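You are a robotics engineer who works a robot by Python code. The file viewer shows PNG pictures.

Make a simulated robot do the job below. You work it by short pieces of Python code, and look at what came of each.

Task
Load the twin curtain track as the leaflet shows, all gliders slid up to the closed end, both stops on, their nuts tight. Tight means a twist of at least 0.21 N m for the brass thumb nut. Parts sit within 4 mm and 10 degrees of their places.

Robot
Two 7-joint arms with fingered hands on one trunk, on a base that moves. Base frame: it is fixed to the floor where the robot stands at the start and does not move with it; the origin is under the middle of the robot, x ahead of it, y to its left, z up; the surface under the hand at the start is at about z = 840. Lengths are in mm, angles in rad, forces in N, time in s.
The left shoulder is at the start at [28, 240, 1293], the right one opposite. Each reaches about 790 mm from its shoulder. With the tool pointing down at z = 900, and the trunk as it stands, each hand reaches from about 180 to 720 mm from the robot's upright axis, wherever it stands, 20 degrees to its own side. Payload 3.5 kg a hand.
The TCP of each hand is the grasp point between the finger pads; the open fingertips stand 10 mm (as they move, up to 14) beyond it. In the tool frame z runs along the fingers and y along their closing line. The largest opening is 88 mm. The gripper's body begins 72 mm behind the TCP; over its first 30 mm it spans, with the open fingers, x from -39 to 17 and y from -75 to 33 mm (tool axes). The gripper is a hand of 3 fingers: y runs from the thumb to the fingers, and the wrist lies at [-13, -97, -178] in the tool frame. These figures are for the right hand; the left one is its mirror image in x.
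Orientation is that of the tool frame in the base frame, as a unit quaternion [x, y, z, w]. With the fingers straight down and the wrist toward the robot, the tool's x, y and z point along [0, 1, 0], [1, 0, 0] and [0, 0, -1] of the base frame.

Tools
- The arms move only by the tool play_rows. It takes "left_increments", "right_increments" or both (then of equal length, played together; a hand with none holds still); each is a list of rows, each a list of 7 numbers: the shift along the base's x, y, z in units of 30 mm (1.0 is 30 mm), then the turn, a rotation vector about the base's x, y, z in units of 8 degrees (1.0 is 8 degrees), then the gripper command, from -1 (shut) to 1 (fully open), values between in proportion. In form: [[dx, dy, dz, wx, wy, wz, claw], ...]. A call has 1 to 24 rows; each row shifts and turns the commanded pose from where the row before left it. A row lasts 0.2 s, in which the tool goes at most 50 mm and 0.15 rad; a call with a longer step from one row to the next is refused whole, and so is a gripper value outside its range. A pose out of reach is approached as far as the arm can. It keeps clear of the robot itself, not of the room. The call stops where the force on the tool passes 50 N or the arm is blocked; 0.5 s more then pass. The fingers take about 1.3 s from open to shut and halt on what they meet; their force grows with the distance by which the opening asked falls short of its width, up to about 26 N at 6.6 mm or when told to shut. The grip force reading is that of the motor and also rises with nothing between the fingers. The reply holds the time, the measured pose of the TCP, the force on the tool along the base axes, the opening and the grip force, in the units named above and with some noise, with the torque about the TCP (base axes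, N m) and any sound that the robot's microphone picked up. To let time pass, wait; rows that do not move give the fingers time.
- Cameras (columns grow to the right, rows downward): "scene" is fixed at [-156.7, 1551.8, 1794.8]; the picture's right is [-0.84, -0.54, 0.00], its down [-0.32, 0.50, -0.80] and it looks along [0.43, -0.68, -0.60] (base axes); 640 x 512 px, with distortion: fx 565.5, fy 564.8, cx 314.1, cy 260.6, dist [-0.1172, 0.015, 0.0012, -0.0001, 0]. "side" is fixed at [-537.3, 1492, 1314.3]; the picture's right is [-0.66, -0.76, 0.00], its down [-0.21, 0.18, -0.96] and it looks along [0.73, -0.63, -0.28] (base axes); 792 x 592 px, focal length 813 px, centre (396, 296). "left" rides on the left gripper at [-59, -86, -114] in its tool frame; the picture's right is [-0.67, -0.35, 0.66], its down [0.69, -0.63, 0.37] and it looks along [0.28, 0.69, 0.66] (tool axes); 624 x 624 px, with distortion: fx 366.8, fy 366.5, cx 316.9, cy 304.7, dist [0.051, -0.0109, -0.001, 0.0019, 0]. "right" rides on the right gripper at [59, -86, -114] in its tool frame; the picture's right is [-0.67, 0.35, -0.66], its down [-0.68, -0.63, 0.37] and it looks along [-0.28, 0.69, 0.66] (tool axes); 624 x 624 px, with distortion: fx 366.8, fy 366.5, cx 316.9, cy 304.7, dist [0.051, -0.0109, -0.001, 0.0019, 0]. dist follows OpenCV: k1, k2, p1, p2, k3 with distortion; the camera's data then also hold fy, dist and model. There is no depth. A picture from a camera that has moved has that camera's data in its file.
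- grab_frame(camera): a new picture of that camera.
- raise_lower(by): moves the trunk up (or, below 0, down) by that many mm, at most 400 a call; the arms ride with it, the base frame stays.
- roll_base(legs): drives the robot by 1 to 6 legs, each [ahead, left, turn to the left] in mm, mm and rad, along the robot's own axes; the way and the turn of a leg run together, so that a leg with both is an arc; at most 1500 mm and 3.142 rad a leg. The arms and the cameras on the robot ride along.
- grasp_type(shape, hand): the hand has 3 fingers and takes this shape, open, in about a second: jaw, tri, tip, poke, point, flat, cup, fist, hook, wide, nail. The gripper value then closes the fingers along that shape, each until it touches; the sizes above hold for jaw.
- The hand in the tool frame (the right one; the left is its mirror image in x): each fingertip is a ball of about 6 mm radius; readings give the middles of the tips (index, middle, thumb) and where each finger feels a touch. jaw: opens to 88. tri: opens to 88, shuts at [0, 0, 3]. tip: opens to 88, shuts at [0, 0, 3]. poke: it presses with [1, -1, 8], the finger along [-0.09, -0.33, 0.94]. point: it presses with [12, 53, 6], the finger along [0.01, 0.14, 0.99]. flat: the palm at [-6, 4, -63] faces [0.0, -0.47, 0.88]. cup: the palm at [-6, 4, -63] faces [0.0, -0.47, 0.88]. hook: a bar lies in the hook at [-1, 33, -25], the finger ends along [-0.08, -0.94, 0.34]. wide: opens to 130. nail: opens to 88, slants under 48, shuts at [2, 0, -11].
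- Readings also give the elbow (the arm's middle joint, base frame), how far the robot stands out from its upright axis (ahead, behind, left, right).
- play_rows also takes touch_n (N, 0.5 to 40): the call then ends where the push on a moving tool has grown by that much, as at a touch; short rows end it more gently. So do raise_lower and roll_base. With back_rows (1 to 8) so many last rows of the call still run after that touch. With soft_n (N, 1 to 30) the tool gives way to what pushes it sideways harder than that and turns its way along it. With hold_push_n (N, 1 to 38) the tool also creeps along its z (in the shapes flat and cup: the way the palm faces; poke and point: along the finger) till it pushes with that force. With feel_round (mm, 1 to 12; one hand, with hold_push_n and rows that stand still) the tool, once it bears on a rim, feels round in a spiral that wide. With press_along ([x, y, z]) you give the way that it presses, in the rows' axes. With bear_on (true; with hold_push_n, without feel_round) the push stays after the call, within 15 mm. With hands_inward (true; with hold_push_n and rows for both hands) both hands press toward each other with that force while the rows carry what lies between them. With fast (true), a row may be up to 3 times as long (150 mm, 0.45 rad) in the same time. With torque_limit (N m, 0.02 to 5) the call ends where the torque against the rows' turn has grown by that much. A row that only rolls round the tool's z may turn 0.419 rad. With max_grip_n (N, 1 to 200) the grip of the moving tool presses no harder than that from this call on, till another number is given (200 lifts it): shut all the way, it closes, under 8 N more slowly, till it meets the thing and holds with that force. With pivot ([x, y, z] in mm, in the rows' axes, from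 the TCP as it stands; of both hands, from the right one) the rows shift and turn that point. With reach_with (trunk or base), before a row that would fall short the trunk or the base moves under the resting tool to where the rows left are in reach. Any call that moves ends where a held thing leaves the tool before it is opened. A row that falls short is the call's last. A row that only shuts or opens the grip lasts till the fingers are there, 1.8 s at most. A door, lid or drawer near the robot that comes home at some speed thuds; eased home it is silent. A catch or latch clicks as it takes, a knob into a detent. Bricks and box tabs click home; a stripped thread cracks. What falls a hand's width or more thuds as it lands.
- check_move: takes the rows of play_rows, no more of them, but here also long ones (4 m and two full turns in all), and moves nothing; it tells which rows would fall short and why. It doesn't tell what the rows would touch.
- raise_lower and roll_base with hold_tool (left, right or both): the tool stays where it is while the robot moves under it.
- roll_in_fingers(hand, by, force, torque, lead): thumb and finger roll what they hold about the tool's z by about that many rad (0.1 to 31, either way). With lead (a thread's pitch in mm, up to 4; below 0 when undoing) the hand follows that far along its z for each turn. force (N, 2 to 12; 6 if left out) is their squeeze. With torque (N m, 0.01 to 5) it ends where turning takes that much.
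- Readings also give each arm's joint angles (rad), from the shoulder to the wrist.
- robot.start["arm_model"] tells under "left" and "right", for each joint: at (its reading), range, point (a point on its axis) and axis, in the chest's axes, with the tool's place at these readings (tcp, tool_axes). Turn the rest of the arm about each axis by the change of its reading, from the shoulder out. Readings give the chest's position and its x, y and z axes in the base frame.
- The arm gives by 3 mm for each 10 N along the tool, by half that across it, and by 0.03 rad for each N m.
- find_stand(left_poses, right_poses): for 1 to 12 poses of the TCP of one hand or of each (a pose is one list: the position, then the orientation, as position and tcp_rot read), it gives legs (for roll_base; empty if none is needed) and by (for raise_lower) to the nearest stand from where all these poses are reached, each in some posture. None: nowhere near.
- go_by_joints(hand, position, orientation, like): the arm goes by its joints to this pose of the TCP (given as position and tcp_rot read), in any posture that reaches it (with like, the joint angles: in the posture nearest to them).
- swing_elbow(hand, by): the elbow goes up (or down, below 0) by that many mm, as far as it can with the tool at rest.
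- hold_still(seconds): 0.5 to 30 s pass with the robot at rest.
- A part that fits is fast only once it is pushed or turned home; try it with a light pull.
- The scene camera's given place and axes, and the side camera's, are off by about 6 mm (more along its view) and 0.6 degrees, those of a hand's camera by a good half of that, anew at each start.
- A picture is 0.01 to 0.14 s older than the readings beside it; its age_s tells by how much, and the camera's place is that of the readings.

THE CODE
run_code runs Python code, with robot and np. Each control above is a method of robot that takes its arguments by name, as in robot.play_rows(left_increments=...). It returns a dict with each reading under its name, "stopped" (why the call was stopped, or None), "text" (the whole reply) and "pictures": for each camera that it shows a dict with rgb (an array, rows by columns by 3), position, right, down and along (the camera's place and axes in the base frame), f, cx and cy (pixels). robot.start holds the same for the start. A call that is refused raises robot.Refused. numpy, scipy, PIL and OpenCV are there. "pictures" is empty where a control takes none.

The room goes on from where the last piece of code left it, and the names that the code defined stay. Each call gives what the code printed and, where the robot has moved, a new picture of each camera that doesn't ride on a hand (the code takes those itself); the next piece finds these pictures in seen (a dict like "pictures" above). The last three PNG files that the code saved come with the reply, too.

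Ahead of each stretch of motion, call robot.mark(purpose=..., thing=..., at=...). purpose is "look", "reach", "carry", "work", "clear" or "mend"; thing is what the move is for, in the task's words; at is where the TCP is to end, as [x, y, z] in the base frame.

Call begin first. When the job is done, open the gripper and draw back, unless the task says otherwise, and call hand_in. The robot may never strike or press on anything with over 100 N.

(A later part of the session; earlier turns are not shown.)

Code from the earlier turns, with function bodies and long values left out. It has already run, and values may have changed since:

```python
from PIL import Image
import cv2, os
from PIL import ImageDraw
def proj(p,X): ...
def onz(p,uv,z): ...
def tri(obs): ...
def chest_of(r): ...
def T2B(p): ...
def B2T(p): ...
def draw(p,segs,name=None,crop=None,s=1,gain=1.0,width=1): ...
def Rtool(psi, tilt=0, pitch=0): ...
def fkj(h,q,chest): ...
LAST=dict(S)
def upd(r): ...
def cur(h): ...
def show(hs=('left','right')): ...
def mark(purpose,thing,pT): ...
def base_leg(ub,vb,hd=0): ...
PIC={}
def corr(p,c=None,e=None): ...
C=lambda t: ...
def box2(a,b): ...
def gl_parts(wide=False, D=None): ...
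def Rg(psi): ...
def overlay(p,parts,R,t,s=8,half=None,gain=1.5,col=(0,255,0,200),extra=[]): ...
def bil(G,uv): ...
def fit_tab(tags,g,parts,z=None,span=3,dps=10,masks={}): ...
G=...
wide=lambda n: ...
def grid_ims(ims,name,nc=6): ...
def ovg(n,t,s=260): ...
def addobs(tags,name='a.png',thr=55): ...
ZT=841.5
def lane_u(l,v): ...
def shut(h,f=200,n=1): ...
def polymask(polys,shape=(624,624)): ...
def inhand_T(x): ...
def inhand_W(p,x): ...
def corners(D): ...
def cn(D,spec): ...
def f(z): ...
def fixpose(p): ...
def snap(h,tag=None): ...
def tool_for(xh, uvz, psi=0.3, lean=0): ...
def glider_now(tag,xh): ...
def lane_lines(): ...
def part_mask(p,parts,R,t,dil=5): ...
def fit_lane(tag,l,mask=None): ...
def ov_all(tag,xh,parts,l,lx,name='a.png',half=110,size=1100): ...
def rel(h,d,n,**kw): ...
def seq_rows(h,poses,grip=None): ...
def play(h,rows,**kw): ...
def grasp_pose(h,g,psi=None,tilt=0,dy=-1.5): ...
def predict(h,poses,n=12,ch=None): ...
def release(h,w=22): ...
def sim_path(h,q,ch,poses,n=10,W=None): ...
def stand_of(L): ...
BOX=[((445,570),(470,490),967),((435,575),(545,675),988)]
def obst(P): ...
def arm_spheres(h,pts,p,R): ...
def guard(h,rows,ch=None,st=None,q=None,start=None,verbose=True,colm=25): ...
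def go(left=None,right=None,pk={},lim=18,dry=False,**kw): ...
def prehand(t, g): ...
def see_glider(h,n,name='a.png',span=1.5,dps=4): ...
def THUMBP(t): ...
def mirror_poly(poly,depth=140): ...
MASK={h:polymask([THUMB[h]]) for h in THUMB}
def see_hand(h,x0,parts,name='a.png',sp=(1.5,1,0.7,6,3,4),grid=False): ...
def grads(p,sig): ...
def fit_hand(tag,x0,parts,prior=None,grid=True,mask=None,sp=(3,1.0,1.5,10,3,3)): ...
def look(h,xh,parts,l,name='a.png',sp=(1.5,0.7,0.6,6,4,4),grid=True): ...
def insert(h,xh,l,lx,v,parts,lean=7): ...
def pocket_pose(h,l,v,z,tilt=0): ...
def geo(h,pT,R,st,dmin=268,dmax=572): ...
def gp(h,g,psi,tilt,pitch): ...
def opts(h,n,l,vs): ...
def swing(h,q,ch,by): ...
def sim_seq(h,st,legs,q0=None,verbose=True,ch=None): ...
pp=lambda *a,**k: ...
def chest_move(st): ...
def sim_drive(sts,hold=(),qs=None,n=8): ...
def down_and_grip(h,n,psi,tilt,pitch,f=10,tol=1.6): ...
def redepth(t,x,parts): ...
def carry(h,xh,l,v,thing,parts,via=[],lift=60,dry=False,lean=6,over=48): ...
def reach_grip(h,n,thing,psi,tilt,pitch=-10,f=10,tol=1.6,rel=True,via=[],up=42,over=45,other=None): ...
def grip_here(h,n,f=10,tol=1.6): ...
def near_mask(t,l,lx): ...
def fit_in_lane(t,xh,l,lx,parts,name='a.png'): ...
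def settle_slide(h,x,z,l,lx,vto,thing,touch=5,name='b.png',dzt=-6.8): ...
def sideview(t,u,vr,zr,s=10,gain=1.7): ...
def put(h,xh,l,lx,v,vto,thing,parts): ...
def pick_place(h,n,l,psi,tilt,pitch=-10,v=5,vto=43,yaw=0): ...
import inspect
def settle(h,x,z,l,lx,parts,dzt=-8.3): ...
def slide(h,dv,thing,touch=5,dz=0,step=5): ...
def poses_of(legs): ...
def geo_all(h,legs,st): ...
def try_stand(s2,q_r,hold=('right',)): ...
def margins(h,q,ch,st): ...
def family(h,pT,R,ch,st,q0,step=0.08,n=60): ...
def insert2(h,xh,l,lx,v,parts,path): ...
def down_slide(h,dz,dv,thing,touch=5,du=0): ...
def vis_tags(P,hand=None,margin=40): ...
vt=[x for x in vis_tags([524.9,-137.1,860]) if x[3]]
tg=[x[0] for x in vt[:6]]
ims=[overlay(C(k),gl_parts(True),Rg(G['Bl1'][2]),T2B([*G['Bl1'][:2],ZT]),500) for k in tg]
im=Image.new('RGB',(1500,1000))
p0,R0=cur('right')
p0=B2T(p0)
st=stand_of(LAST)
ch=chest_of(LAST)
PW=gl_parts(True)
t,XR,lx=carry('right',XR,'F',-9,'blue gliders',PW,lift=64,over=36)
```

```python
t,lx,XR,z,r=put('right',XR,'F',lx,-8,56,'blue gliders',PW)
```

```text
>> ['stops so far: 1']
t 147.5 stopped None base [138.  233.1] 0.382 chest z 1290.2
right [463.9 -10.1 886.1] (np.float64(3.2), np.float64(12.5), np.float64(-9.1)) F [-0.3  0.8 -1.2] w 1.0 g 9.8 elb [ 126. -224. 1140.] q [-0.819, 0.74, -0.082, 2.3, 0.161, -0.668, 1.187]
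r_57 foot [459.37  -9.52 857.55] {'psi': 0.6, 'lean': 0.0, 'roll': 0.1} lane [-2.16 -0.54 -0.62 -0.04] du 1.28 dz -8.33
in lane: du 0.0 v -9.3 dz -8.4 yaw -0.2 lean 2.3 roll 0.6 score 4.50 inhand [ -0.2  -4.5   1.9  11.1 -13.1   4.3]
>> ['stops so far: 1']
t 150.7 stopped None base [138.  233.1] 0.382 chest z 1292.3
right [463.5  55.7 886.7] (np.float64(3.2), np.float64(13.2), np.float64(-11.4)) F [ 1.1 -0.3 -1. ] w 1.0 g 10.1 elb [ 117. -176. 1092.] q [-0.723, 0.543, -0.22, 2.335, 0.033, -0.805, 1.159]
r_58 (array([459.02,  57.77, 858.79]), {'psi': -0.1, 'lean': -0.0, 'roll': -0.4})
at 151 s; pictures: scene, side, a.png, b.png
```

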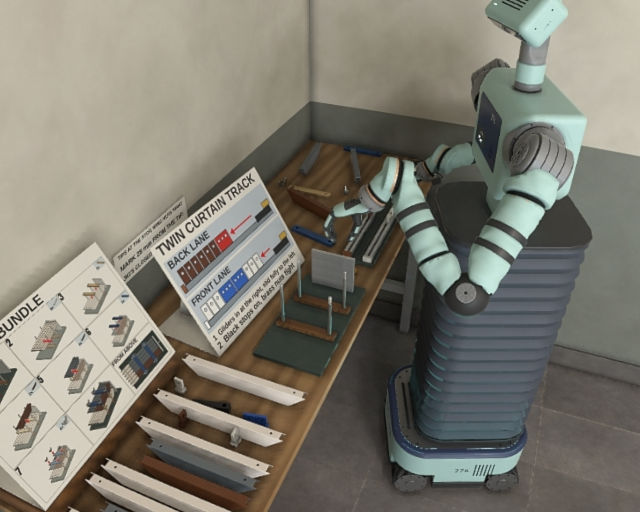

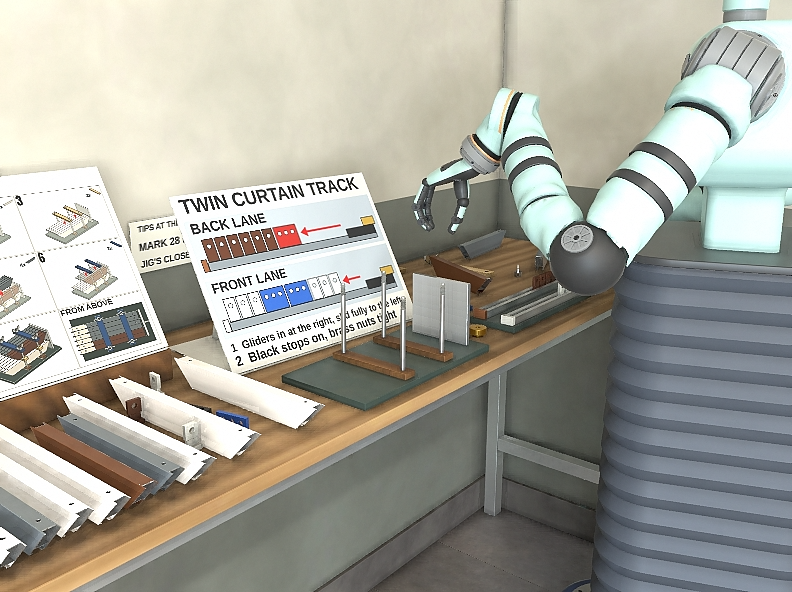

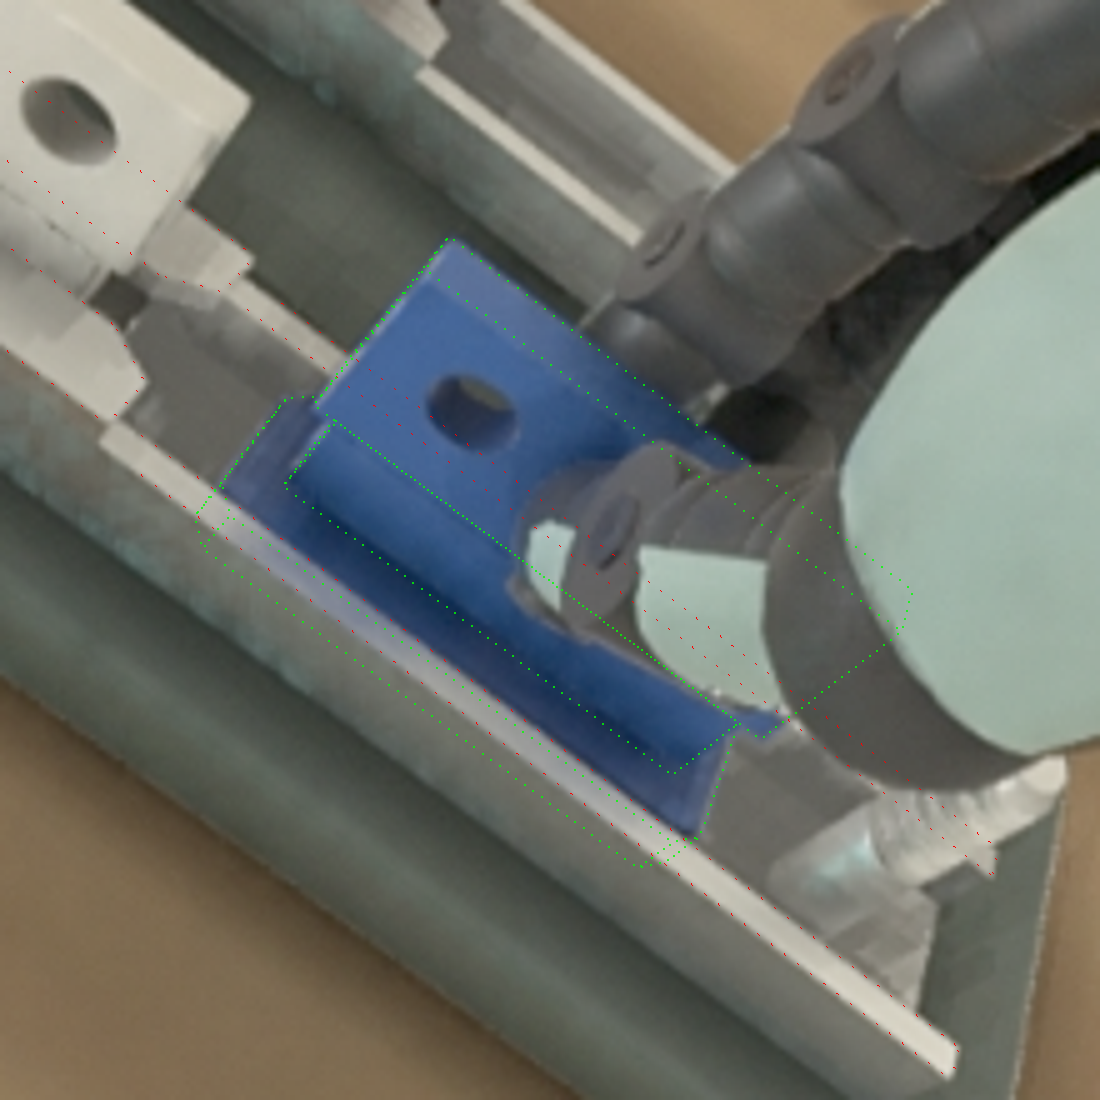

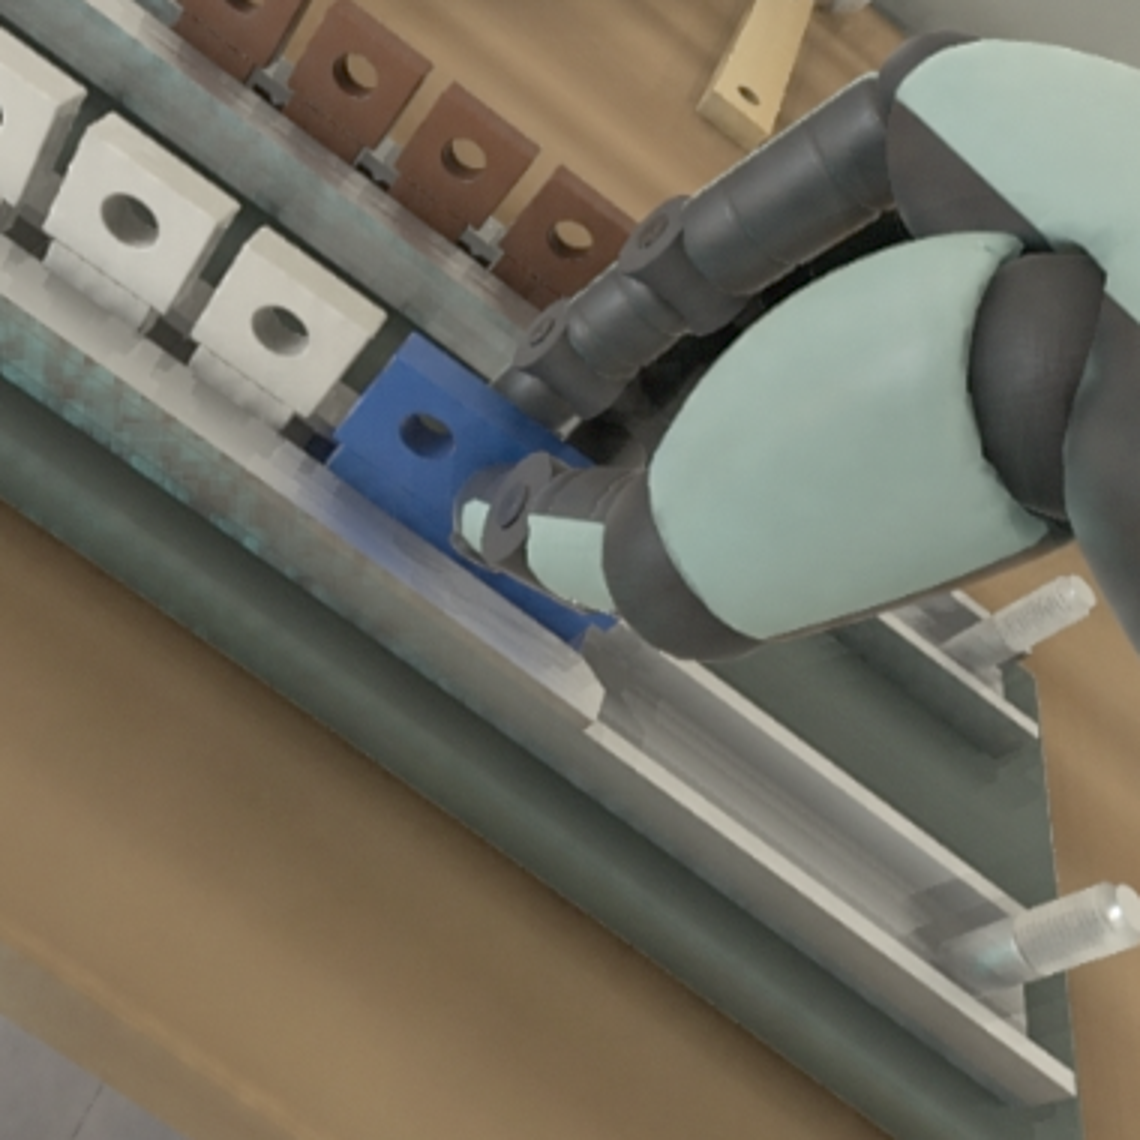

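```python
print([k for k in PIC if k[0] not in 'r'])
sc=seen['scene']; sd=seen['side']
draw(sc,[],'a.png',(130,340,330,480),7,1.2); draw(sd,[],'b.png',(70,345,340,490),5.5,1.0)
```

```text
['l0', 'l1', 'l2', 'l_7', 'l_8', 'l_10', 'l_11', 'l_12', 'l_13', 'l_14', 'l_15', 'l_16', 'l_18']
at 151 s; pictures: a.png, b.png
```

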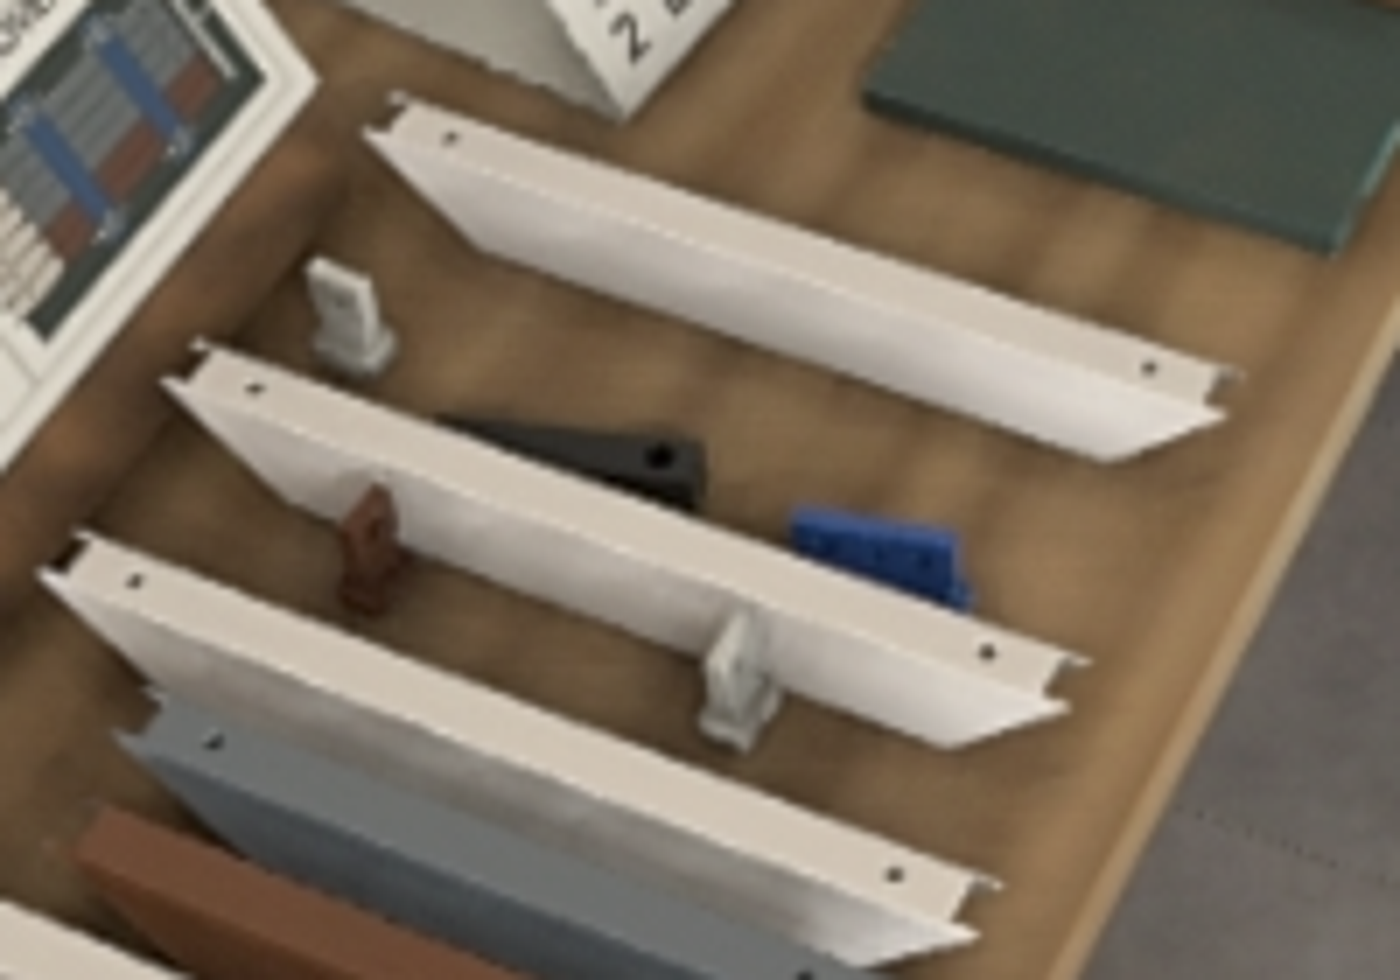

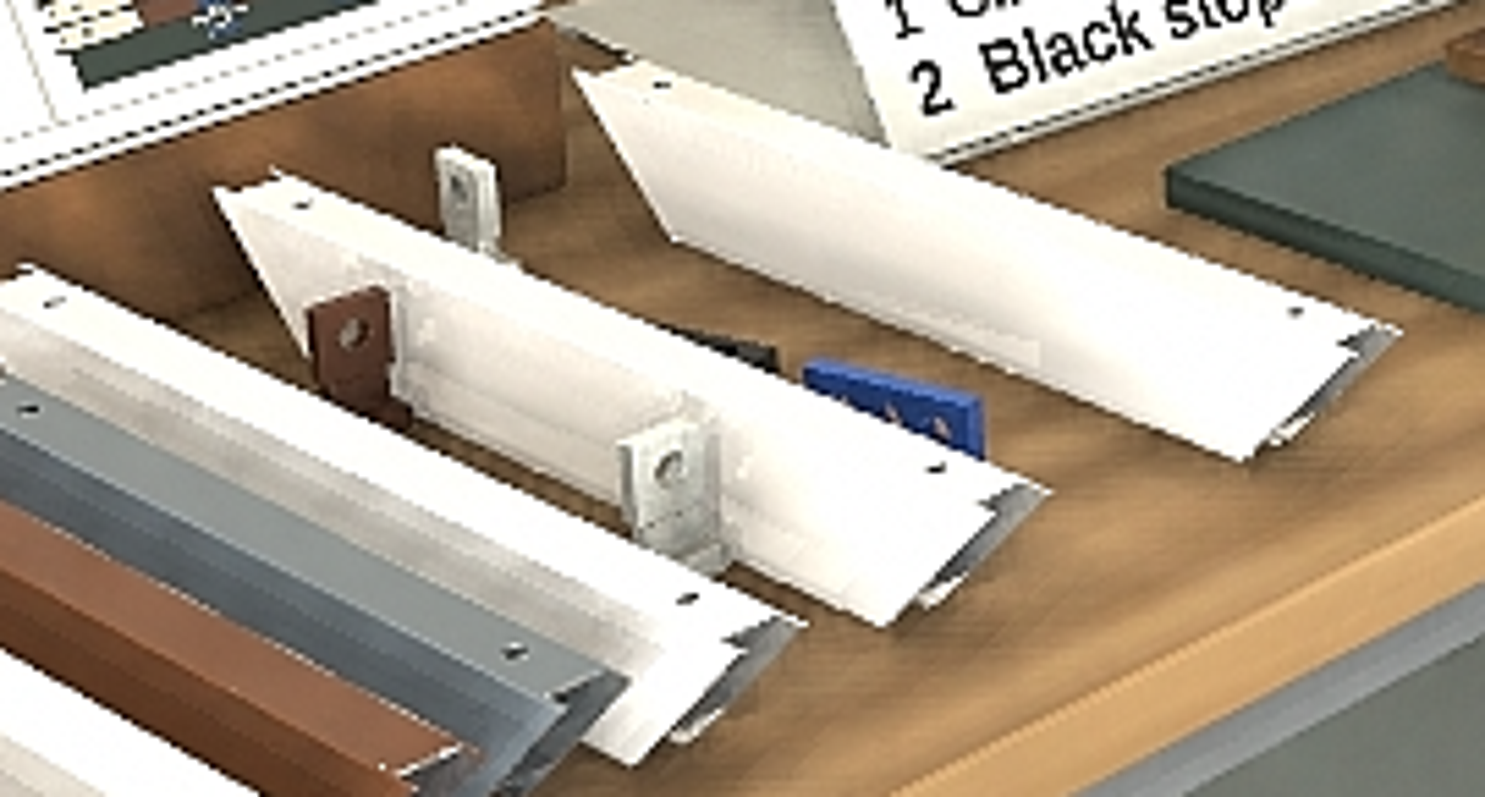

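```python
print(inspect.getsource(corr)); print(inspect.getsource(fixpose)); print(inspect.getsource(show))
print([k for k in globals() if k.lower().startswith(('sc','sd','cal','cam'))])
A=lambda x,y:(130+(x+.5)/7-.5,340+(y+.5)/7-.5); B=lambda x,y:(70+(x+.5)/5.5-.5,345+(y+.5)/5.5-.5)
pts={'W5a':((318,262),(448,152)),'W5b':((365,280),(488,166)),'Bla':((795,512),(812,368)),'Blb':((955,533),(978,400)),
 'B6l':((352,520),(308,310)),'B6r':((380,487),(378,290)),'W6l':((712,655),(624,445)),'W6r':((745,615),(700,418)),
 'h1':((450,138),(660,85)),'h2':((1148,368),(1295,311)),'h3':((253,387),(302,205)),'h4':((987,652),(936,468)),'h5':((134,581),(55,302)),'h6':((894,875),(686,598))}
for k,(a,b) in pts.items():
    X,e=tri([(sc,A(*a)),(sd,B(*b))]); print(k,B2T(X).round(1),e,B2T(onz(sc,A(*a),876.9)).round(1))
tl=snap('left'); draw(C(tl),[],'a.png',None,1.8,1.3)
```

```text
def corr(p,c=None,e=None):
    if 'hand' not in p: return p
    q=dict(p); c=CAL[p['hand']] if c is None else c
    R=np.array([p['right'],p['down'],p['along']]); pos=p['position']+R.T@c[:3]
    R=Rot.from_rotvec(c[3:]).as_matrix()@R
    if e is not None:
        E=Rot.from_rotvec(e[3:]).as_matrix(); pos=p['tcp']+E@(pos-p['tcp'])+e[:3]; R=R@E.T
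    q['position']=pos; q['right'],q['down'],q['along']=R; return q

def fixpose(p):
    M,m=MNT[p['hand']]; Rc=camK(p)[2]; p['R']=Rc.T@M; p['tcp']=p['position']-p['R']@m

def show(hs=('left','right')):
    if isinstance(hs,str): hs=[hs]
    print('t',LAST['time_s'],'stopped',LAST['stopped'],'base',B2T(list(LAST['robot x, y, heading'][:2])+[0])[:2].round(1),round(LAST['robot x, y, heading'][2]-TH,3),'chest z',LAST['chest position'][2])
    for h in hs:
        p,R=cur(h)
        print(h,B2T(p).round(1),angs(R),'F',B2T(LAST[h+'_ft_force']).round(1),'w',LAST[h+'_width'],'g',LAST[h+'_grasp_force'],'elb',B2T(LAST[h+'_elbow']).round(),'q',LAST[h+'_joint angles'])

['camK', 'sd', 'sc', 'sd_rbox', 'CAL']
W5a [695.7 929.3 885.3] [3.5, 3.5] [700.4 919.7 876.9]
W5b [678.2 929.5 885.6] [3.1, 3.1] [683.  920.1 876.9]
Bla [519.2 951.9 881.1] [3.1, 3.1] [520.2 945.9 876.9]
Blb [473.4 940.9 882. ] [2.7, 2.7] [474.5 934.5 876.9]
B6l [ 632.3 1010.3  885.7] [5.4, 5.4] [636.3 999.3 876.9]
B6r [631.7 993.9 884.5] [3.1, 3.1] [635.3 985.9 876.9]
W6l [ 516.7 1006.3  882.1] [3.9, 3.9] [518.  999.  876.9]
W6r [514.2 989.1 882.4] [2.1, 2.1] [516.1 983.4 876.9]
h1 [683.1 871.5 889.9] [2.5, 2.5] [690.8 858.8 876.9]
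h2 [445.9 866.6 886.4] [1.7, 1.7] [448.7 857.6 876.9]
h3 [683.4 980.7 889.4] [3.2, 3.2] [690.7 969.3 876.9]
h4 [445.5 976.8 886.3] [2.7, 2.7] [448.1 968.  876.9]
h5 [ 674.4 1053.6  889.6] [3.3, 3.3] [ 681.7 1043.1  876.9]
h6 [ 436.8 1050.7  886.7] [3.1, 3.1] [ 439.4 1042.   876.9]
at 151 s; pictures: a.png
```

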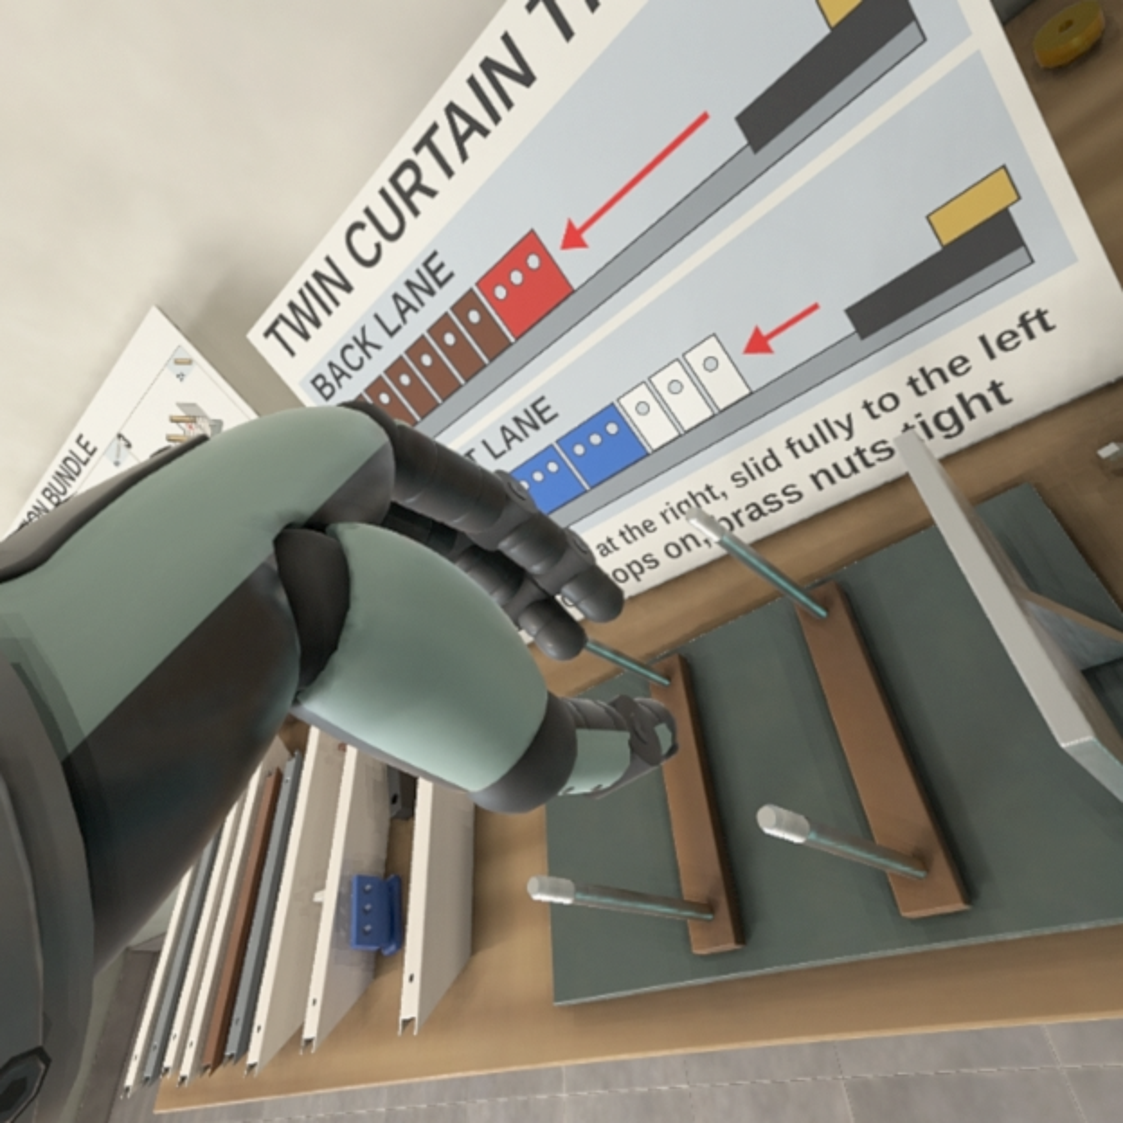

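```python
print(tl)
a=draw(C(tl),[],None,(120,400,280,610),5,1.4); b=draw(C('l_18'),[],None,(120,400,280,610),5,1.4)
im=Image.new('RGB',(1600,1050)); im.paste(a,(0,0)); im.paste(b,(800,0)); im.save('a.png')
print(B2T(C(tl)['position']),B2T(C('l_18')['position']))
```

```text
l_59
[ 393.13988584  465.26126186 1170.15927774] [ 393.425913    464.60200618 1170.75940691]
at 151 s; pictures: a.png
```

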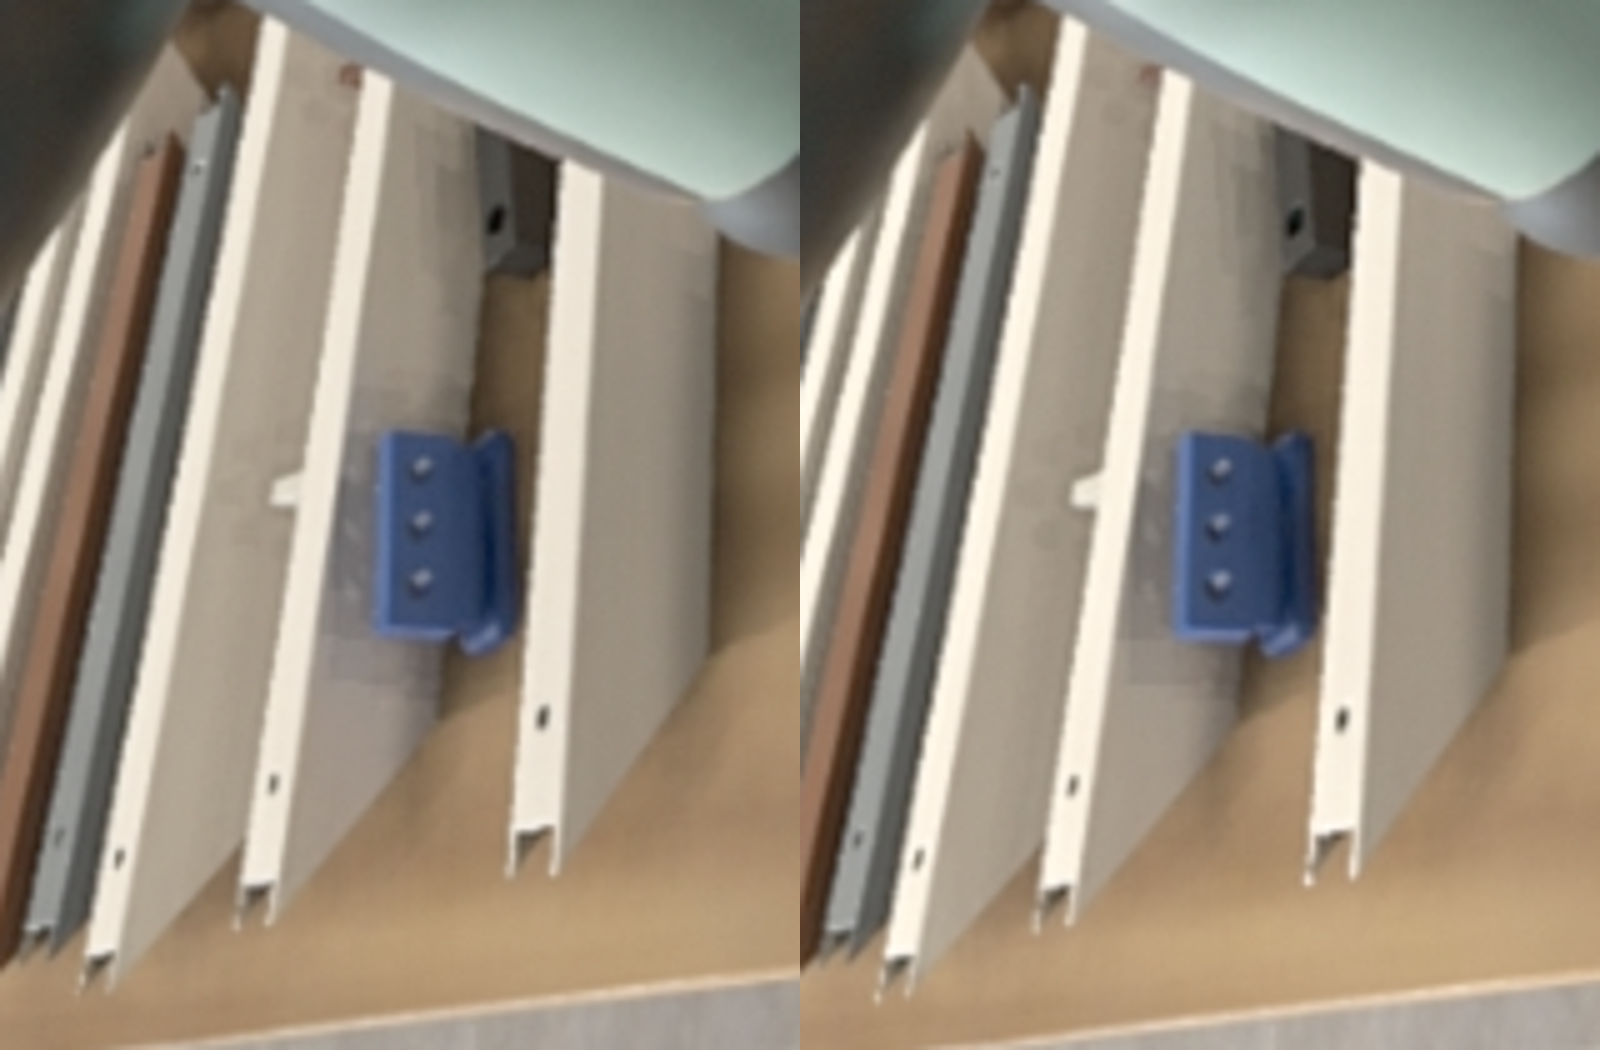

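```python
L=lambda x,y:(120+(x+.5)/5-.5,400+(y+.5)/5-.5); pl=C(tl)
for k,q in {'h2':(542,716),'h4':(273,783),'h6':(119,857),'Bla':(386,435),'Blb':(383,630)}.items():
    X,e=tri([(sc,A(*pts[k][0])),(pl,L(*q))]); X2,e2=tri([(sd,B(*pts[k][1])),(pl,L(*q))]); print(k,B2T(X).round(1),e,B2T(X2).round(1),e2,B2T(onz(pl,L(*q),876.9)).round(1))
g,s=fit_tab([tl],[497,940,-77],PW,span=12,dps=10); print(g,s)
print('W6 left top',B2T(onz(pl,L(278,492),876.9)).round(1),'B6',B2T(onz(pl,L(345,76),876.9)).round(1),'stop hole',B2T(onz(pl,L(496,220),857.5)).round(1))
overlay(pl,PW,Rg(g[2]),T2B([g[0],g[1],ZT]),600).save('a.png')
```

```text
h2 [445.5 864.  885.4] [0.1, 0.1] [446.6 866.8 884.5] [1.2, 1.2] [447.  875.9 876.9]
h4 [445.  973.4 885.4] [0.1, 0.1] [446.4 978.1 884. ] [1.4, 1.4] [446.6 988.6 876.9]
h6 [ 436.8 1046.6  885.1] [0.3, 0.3] [ 438.4 1052.   883.8] [1.5, 1.5] [ 438.4 1063.6  876.9]
Bla [518.  949.  881.5] [0.1, 0.1] [519.8 954.2 879.3] [1.0, 1.0] [519.8 956.6 876.9]
Blb [472.3 938.  881.9] [0.3, 0.3] [473.6 942.8 880.1] [1.4, 1.4] [473.4 946.1 876.9]
[495.16538835 943.9135976  -89.2541453 ] 4.328284484701646
W6 left top [ 515.9 1009.9  876.9] B6 [ 636.6 1009.5  876.9] stop hole [576.5 943.8 857.5]
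at 151 s; pictures: a.png
```

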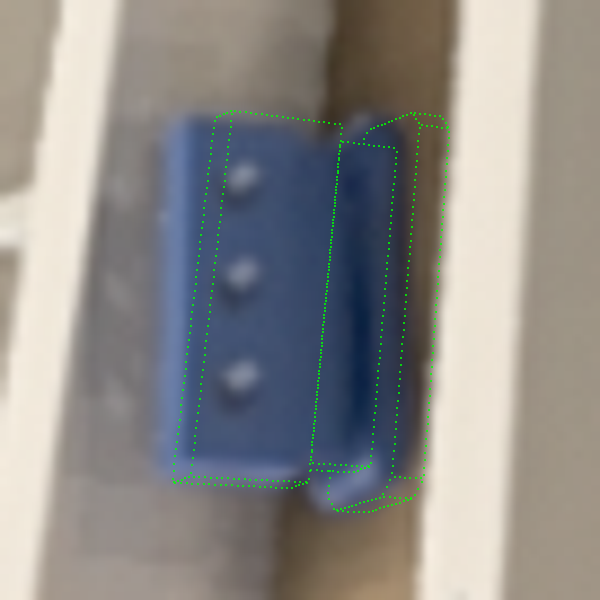

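```python
def toolview(p,h,x=0,yr=(-70,70),zr=(-110,20),s=7,gain=1.2):
    tp,R=cur(h); ys=np.arange(yr[0],yr[1],1/s); zs=np.arange(zr[0],zr[1],1/s); Y,Z=np.meshgrid(ys,zs)
    uv=proj(p,tp+np.stack([np.full_like(Y,x),Y,Z],-1)@R.T).astype(np.float32); a=cv2.remap(p['rgb'],uv[...,0],uv[...,1],cv2.INTER_CUBIC)
    im=Image.fromarray((255*(a/255.)**(1/gain)).astype(np.uint8)); d=ImageDraw.Draw(im,'RGBA')
    for y in range(yr[0],yr[1],10): d.line([((y-yr[0])*s,0),((y-yr[0])*s,im.height)],fill=(255,0,0,70)); d.text(((y-yr[0])*s+2,2),str(y),fill=(255,0,0,255))
    for z in range(zr[0],zr[1],10): d.line([(0,(z-zr[0])*s),(im.width,(z-zr[0])*s)],fill=(255,0,0,70)); d.text((2,(z-zr[0])*s+2),str(z),fill=(255,0,0,255))
    for q in LAST[h+'_fingertips']: c=((q[1]-yr[0])*s,(q[2]-zr[0])*s); d.ellipse([c[0]-6*s,c[1]-6*s,c[0]+6*s,c[1]+6*s],outline=(0,255,0,255))
    return im
toolview(sd,'left').save('a.png'); toolview(C(tl),'left',x=-5).save('b.png')
print(cur('left')[1].T@(cur('left')[0]-sd['position']))
```

```text
[-1196.11340755   358.0461994    277.62879227]
at 151 s; pictures: a.png, b.png
```

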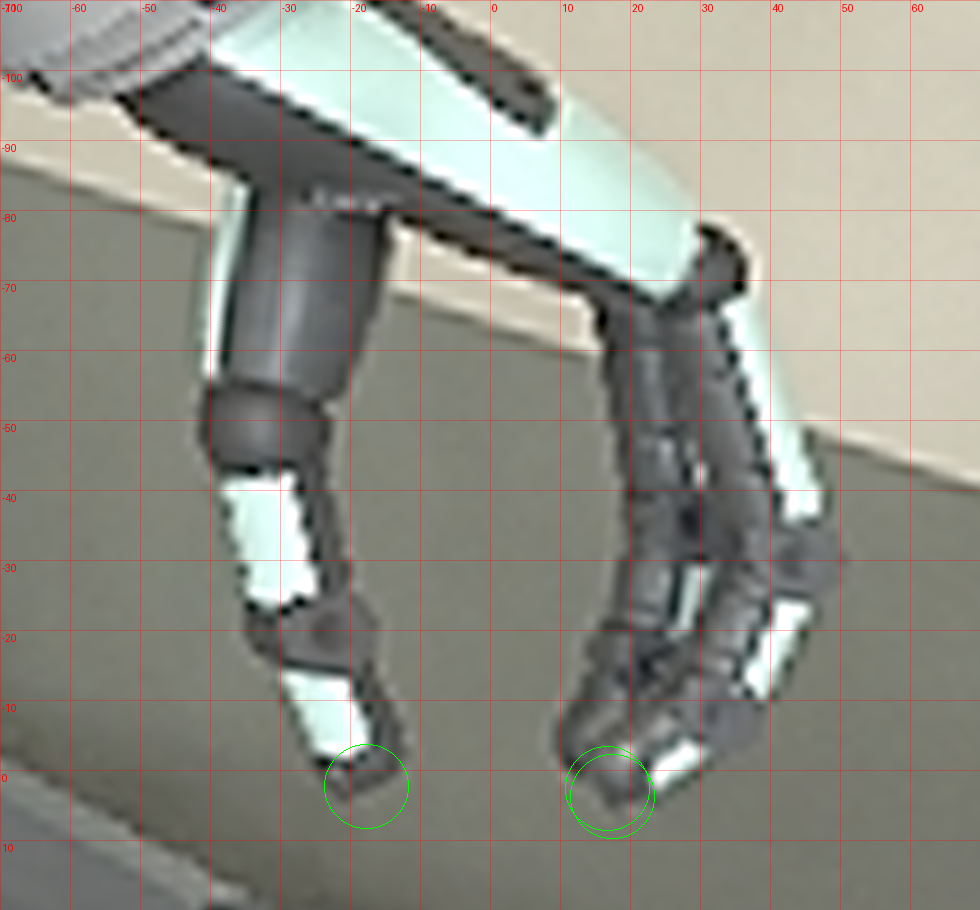

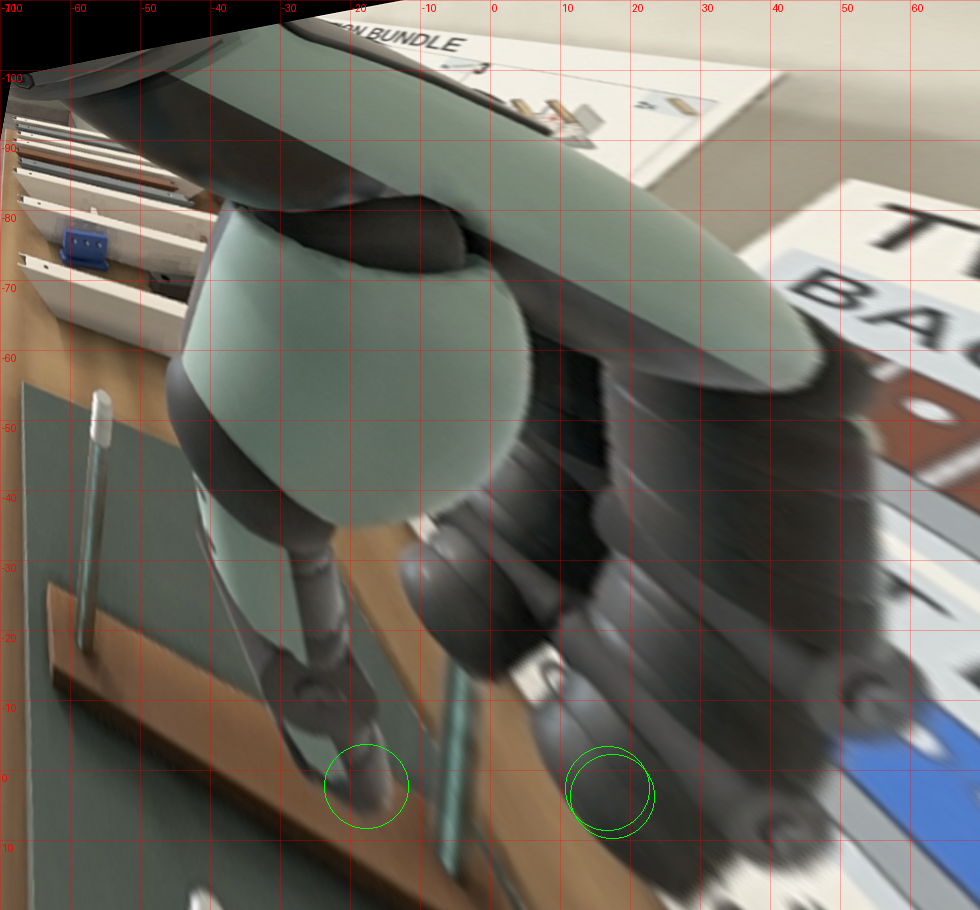

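```python
G['Bl2']=np.array([496,946,-76.5]); G['B6']=np.array([633,1000,0.]); G['W6']=np.array([516,998,-8.]); G['W5']=np.array([689,927,-90.])
print(BOX)
p0,R0=cur('right'); p0=B2T(p0); st=stand_of(LAST); ch=chest_of(LAST)
Rtr=Rtool(10,5,-10)
liftR=[(p0+[2,0,30],R0),(p0+[50,20,75],R0),(np.array([590,130,1030.]),Rtr)]
E,W,qR=sim_seq('right',st,[('lift',liftR)],ch=ch)
for s2 in [(138,800,0.382,0.),(138,840,0.25,0.),(120,780,0.382,0.)]:
    print(s2); qs=sim_drive([s2],qs={'left':np.array(LAST['left_joint angles']),'right':qR}); c2=chest_move(s2)
    p,R=gp('left',G['Bl2'],-76.5,0,0)
    E,W,q=sim_seq('left',s2,[('Bl2',[(p+[0,0,70],R),(p,R)]),('out',[(p+[0,0,70],R),(np.array([450,1200,1045.]),Rtool(0,0,-10))])],q0=qs['left'],ch=c2)
    p,R=gp('right',G['B6'],0,0,-10)
    E,W,q=sim_seq('right',s2,[('B6',[(p+[-20,-100,150],R),(p+[0,0,70],R),(p,R)]),('out',[(p+[0,0,70],R),(np.array([560,850,1045.]),Rtool(15,0,-10))])],q0=qs['right'],ch=c2)
```

```text
[((445, 570), (470, 490), 967), ((435, 575), (545, 675), 988)]
   lift err 0.0 {} [ 327. -114. 1033.] [ 0.03  0.55 -0.15  2.42  0.77 -1.89  1.31]
(138, 800, 0.382, 0.0)
 drive left err 0.0 {} tcp [ 463. 1112. 1064.] 18.5 elb [ 155. 1230. 1081.] [ 0.48  0.63 -0.45  2.3   1.11 -2.14  1.54]
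 drive right err 0.0 {'jig': 57} tcp [ 590.  697. 1028.] 9.1 elb [ 327.  453. 1031.] [ 0.03  0.55 -0.15  2.42  0.77 -1.89  1.31]
   Bl2 err 0.0 {'bench': 60} [ 223. 1160. 1065.] [ 0.62  0.35 -0.82  1.44  1.58 -1.4  -0.55]
   out err 0.0 {} [  57. 1277. 1117.] [ 0.24  0.93 -0.22  2.16  1.17 -1.35  0.72]
   B6 err 0.0 {'jig': 13, 'bench': 49, 'col': 31} [ 413.  722. 1077.] [ 0.76 -0.06 -0.82  0.98  0.16 -1.55  1.88]
   out err 0.0 {'jig': 11, 'col': 38} [ 368.  601. 1015.] [ 0.35  0.17 -0.52  2.24  0.58 -2.26  1.47]
(138, 840, 0.25, 0.0)
 drive left err 0.0 {} tcp [ 501. 1107. 1064.] 10.9 elb [ 211. 1265. 1081.] [ 0.48  0.63 -0.45  2.3   1.11 -2.14  1.54]
 drive right err 0.0 {'jig': 57} tcp [ 572.  678. 1028.] 1.6 elb [ 280.  471. 1031.] [ 0.03  0.55 -0.15  2.42  0.77 -1.89  1.31]
   Bl2 err 0.0 {'bench': 60} [ 246. 1202. 1057.] [ 0.55  0.41 -0.82  1.58  1.47 -1.33 -0.4 ]
   out err 0.0 {} [  73. 1323. 1116.] [ 0.06  0.96 -0.13  2.35  1.08 -1.42  0.91]
   B6 err 0.0 {'jig': 28, 'bench': 49, 'col': 34} [ 395.  728. 1074.] [ 0.75 -0.07 -0.88  1.02  0.16 -1.5   1.81]
   out err 0.0 {'jig': 25, 'col': 37} [ 352.  602. 1021.] [ 0.38  0.22 -0.54  2.24  0.65 -2.18  1.4 ]
(120, 780, 0.382, 0.0)
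 drive left err 0.0 {} tcp [ 445. 1092. 1064.] 18.5 elb [ 137. 1210. 1081.] [ 0.48  0.63 -0.45  2.3   1.11 -2.14  1.54]
 drive right err 0.0 {'jig': 57} tcp [ 572.  677. 1028.] 9.1 elb [ 309.  433. 1031.] [ 0.03  0.55 -0.15  2.42  0.77 -1.89  1.31]
   Bl2 err 0.0 {'bench': 60} [ 215. 1139. 1071.] [ 0.65  0.34 -0.78  1.35  1.63 -1.42 -0.62]
   out err 0.0 {} [  52. 1260. 1121.] [ 0.29  0.93 -0.23  2.06  1.2  -1.32  0.65]
   B6 err 0.0 {'jig': 24, 'bench': 49, 'col': 39} [ 400.  733. 1103.] [ 0.88 -0.12 -0.82  0.75  0.15 -1.42  1.87]
   out err 0.0 {'jig': 21, 'col': 45} [ 367.  593. 1024.] [ 0.42  0.16 -0.52  2.14  0.57 -2.22  1.47]
at 151 s; pictures: none, as the robot has not moved
```

```python
import io, contextlib
def quiet(f,*a,**k):
    with contextlib.redirect_stdout(io.StringIO()): return f(*a,**k)
for s2 in [(110,880,0.15,0),(110,940,0.15,0),(80,920,0.25,0),(80,960,0.1,0),(120,1000,0.1,0),(100,900,0.382,0),(138,960,0.382,0),(138,860,0.382,50)]:
    qs=quiet(sim_drive,[s2],qs={'left':np.array(LAST['left_joint angles']),'right':qR},n=2); c2=chest_move(s2)
    p,R=gp('left',G['Bl2'],-76.5,0,0)
    E,W,q=sim_seq('left',s2,[('Bl2',[(p+[0,0,70],R),(p,R)]),('out',[(p+[0,0,70],R),(np.array([450,1230,1045.]),Rtool(0,0,-10))])],q0=qs['left'],ch=c2,verbose=False)
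    p,R=gp('right',G['B6'],0,0,-10)
    E2,W2,q=sim_seq('right',s2,[('B6',[(p+[-20,-60,120],R),(p+[0,0,70],R),(p,R)]),('out',[(p+[0,0,70],R),(np.array([560,920,1045.]),Rtool(15,0,-10))])],q0=qs['right'],ch=c2,verbose=False)
    print(s2,round(E,1),W,round(E2,1),W2,B2T(fkj('left',qs['left'],c2)[0]).round(),B2T(fkj('right',qs['right'],c2)[0]).round())
```

```text
(110, 880, 0.15, 0) 0.0 {'bench': 60} 0.0 {'jig': 58, 'leaf2': 76, 'bench': 49, 'col': 42} [ 498. 1109. 1064.] [ 526.  676. 1028.]
(110, 940, 0.15, 0) 0.0 {'bench': 60, 'col': 87} 0.0 {'jig': 66, 'leaf2': 76, 'bench': 49, 'col': 48} [ 498. 1169. 1064.] [ 526.  736. 1028.]
(80, 920, 0.25, 0) 0.0 {'bench': 60, 'col': 79} 0.0 {'jig': 66, 'leaf2': 76, 'bench': 49, 'col': 62} [ 443. 1187. 1064.] [ 514.  758. 1028.]
(80, 960, 0.1, 0) 0.0 {'bench': 60, 'col': 87} 0.0 {'jig': 92, 'leaf2': 76, 'bench': 49, 'col': 59} [ 479. 1169. 1064.] [ 485.  735. 1028.]
(120, 1000, 0.1, 0) 8.2 {'bench': 60, 'col': -38} 0.0 {'jig': 82, 'leaf2': 76, 'bench': 49, 'col': 60} [ 519. 1209. 1064.] [ 525.  775. 1028.]
(100, 900, 0.382, 0) 0.0 {'bench': 60, 'col': 69} 0.0 {'jig': 38, 'leaf2': 76, 'bench': 49, 'col': 63} [ 425. 1212. 1064.] [ 552.  797. 1028.]
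(138, 960, 0.382, 0) 0.0 {'bench': 60, 'col': 49} 0.0 {'jig': 34, 'leaf2': 76, 'bench': 49, 'col': 63} [ 463. 1272. 1064.] [ 590.  857. 1028.]
(138, 860, 0.382, 50) 0.0 {'bench': 60, 'col': 75} 0.0 {'jig': 52, 'leaf2': 76, 'bench': 49, 'col': 28} [ 463. 1172. 1114.] [ 590.  757. 1078.]
at 151 s; pictures: none, as the robot has not moved
```

```python
mark('clear','blue gliders',[590,130,1030]); release('right')
r=go(right=[(p0+[2,0,30],None),(p0+[50,20,75],None),(np.array([590,130,1030.]),Rtr)],pk=dict(blend=16))
s2=(95,900,0.18,0); qs=sim_drive([s2])
```

```text
released 22.8 152.0
 guard right err 0.2 {'bench': 75, 'col': 87} elb [ 328. -115. 1033.] q [ 0.03  0.55 -0.15  2.42  0.77 -1.89  1.31]
>> ["right joints allow a turn about the tool's z of: [1.047, -5.411]", 'stops so far: 1']
t 153.9 stopped None base [138.  233.1] 0.382 chest z 1291.1
right [ 592.4  130.8 1030.4] (np.float64(8.8), np.float64(5.1), np.float64(-9.7)) F [-0.6  0.3 -0.2] w 22.9 g 0.1 elb [ 331. -116. 1034.] q [0.031, 0.56, -0.141, 2.431, 0.785, -1.895, 1.326]
 drive left err 0.0 {} tcp [ 477. 1141. 1065.] 6.9 elb [ 200. 1319. 1081.] [ 0.48  0.63 -0.45  2.3   1.12 -2.15  1.54]
 drive right err 0.0 {'jig': 59} tcp [ 517.  707. 1030.] -2.7 elb [ 213.  518. 1033.] [ 0.03  0.56 -0.14  2.43  0.78 -1.9   1.33]
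at 154 s; pictures: scene, side
```

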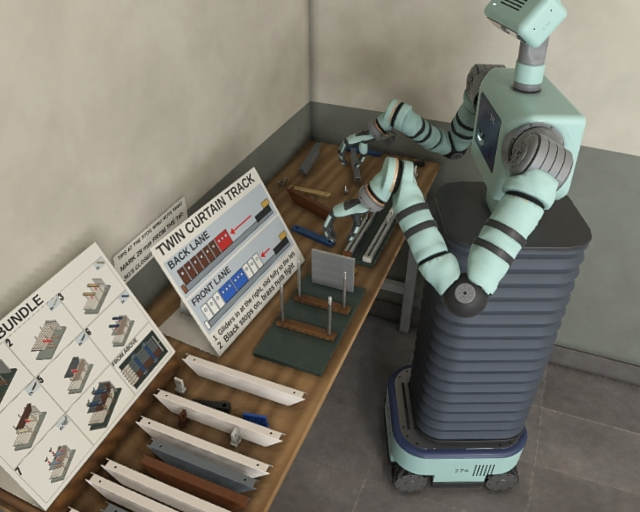

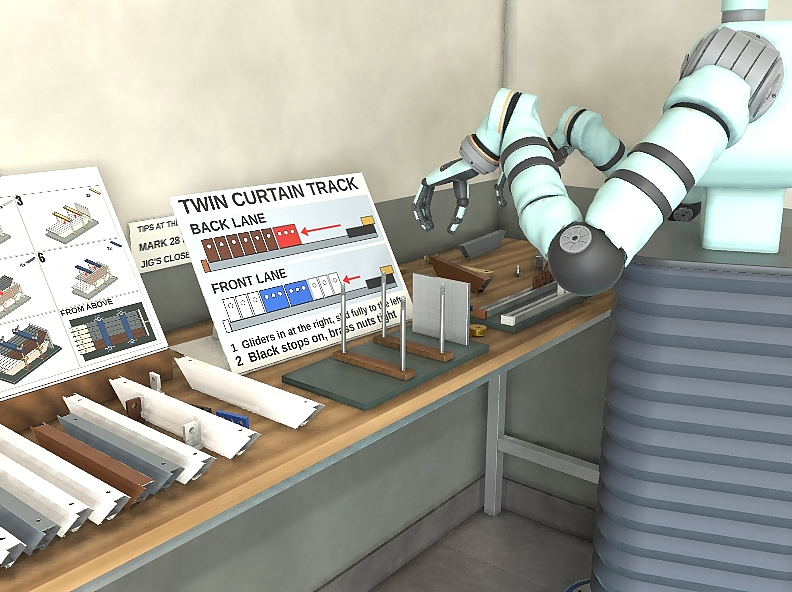

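```python
tr0=snap('right')
mark('reach','blue gliders',[477,1141,1065])
r=upd(robot.roll_base(legs=[base_leg(95,900,0.18)])); show()
tl=snap('left'); tr=snap('right'); print(tr0,tl,tr)
im=Image.new('RGB',(1872,936)); im.paste(draw(C(tl),[],None,None,1.5,1.3),(0,0)); im.paste(draw(C(tr),[],None,None,1.5,1.3),(936,0)); im.save('a.png')
draw(C(tr0),[],'b.png',None,1.5,1.3)
```

```text
t 158.1 stopped None base [ 91.  903.5] 0.181 chest z 1292.4
left [ 478.2 1144.4 1064.6] (np.float64(7.1), np.float64(0.1), np.float64(-4.8)) F [-0.2  0.   0.2] w 21.8 g 0.2 elb [ 201. 1321. 1085.] q [0.478, 0.63, -0.449, 2.299, 1.115, -2.147, 1.539]
right [ 517.9  709.2 1031. ] (np.float64(-2.5), np.float64(5.1), np.float64(-9.8)) F [-0.5  0.1 -0.2] w 22.9 g 0.0 elb [ 213.  518. 1034.] q [0.03, 0.56, -0.141, 2.431, 0.785, -1.895, 1.326]
r_60 l_61 r_62
at 158 s; pictures: scene, side, a.png, b.png
```

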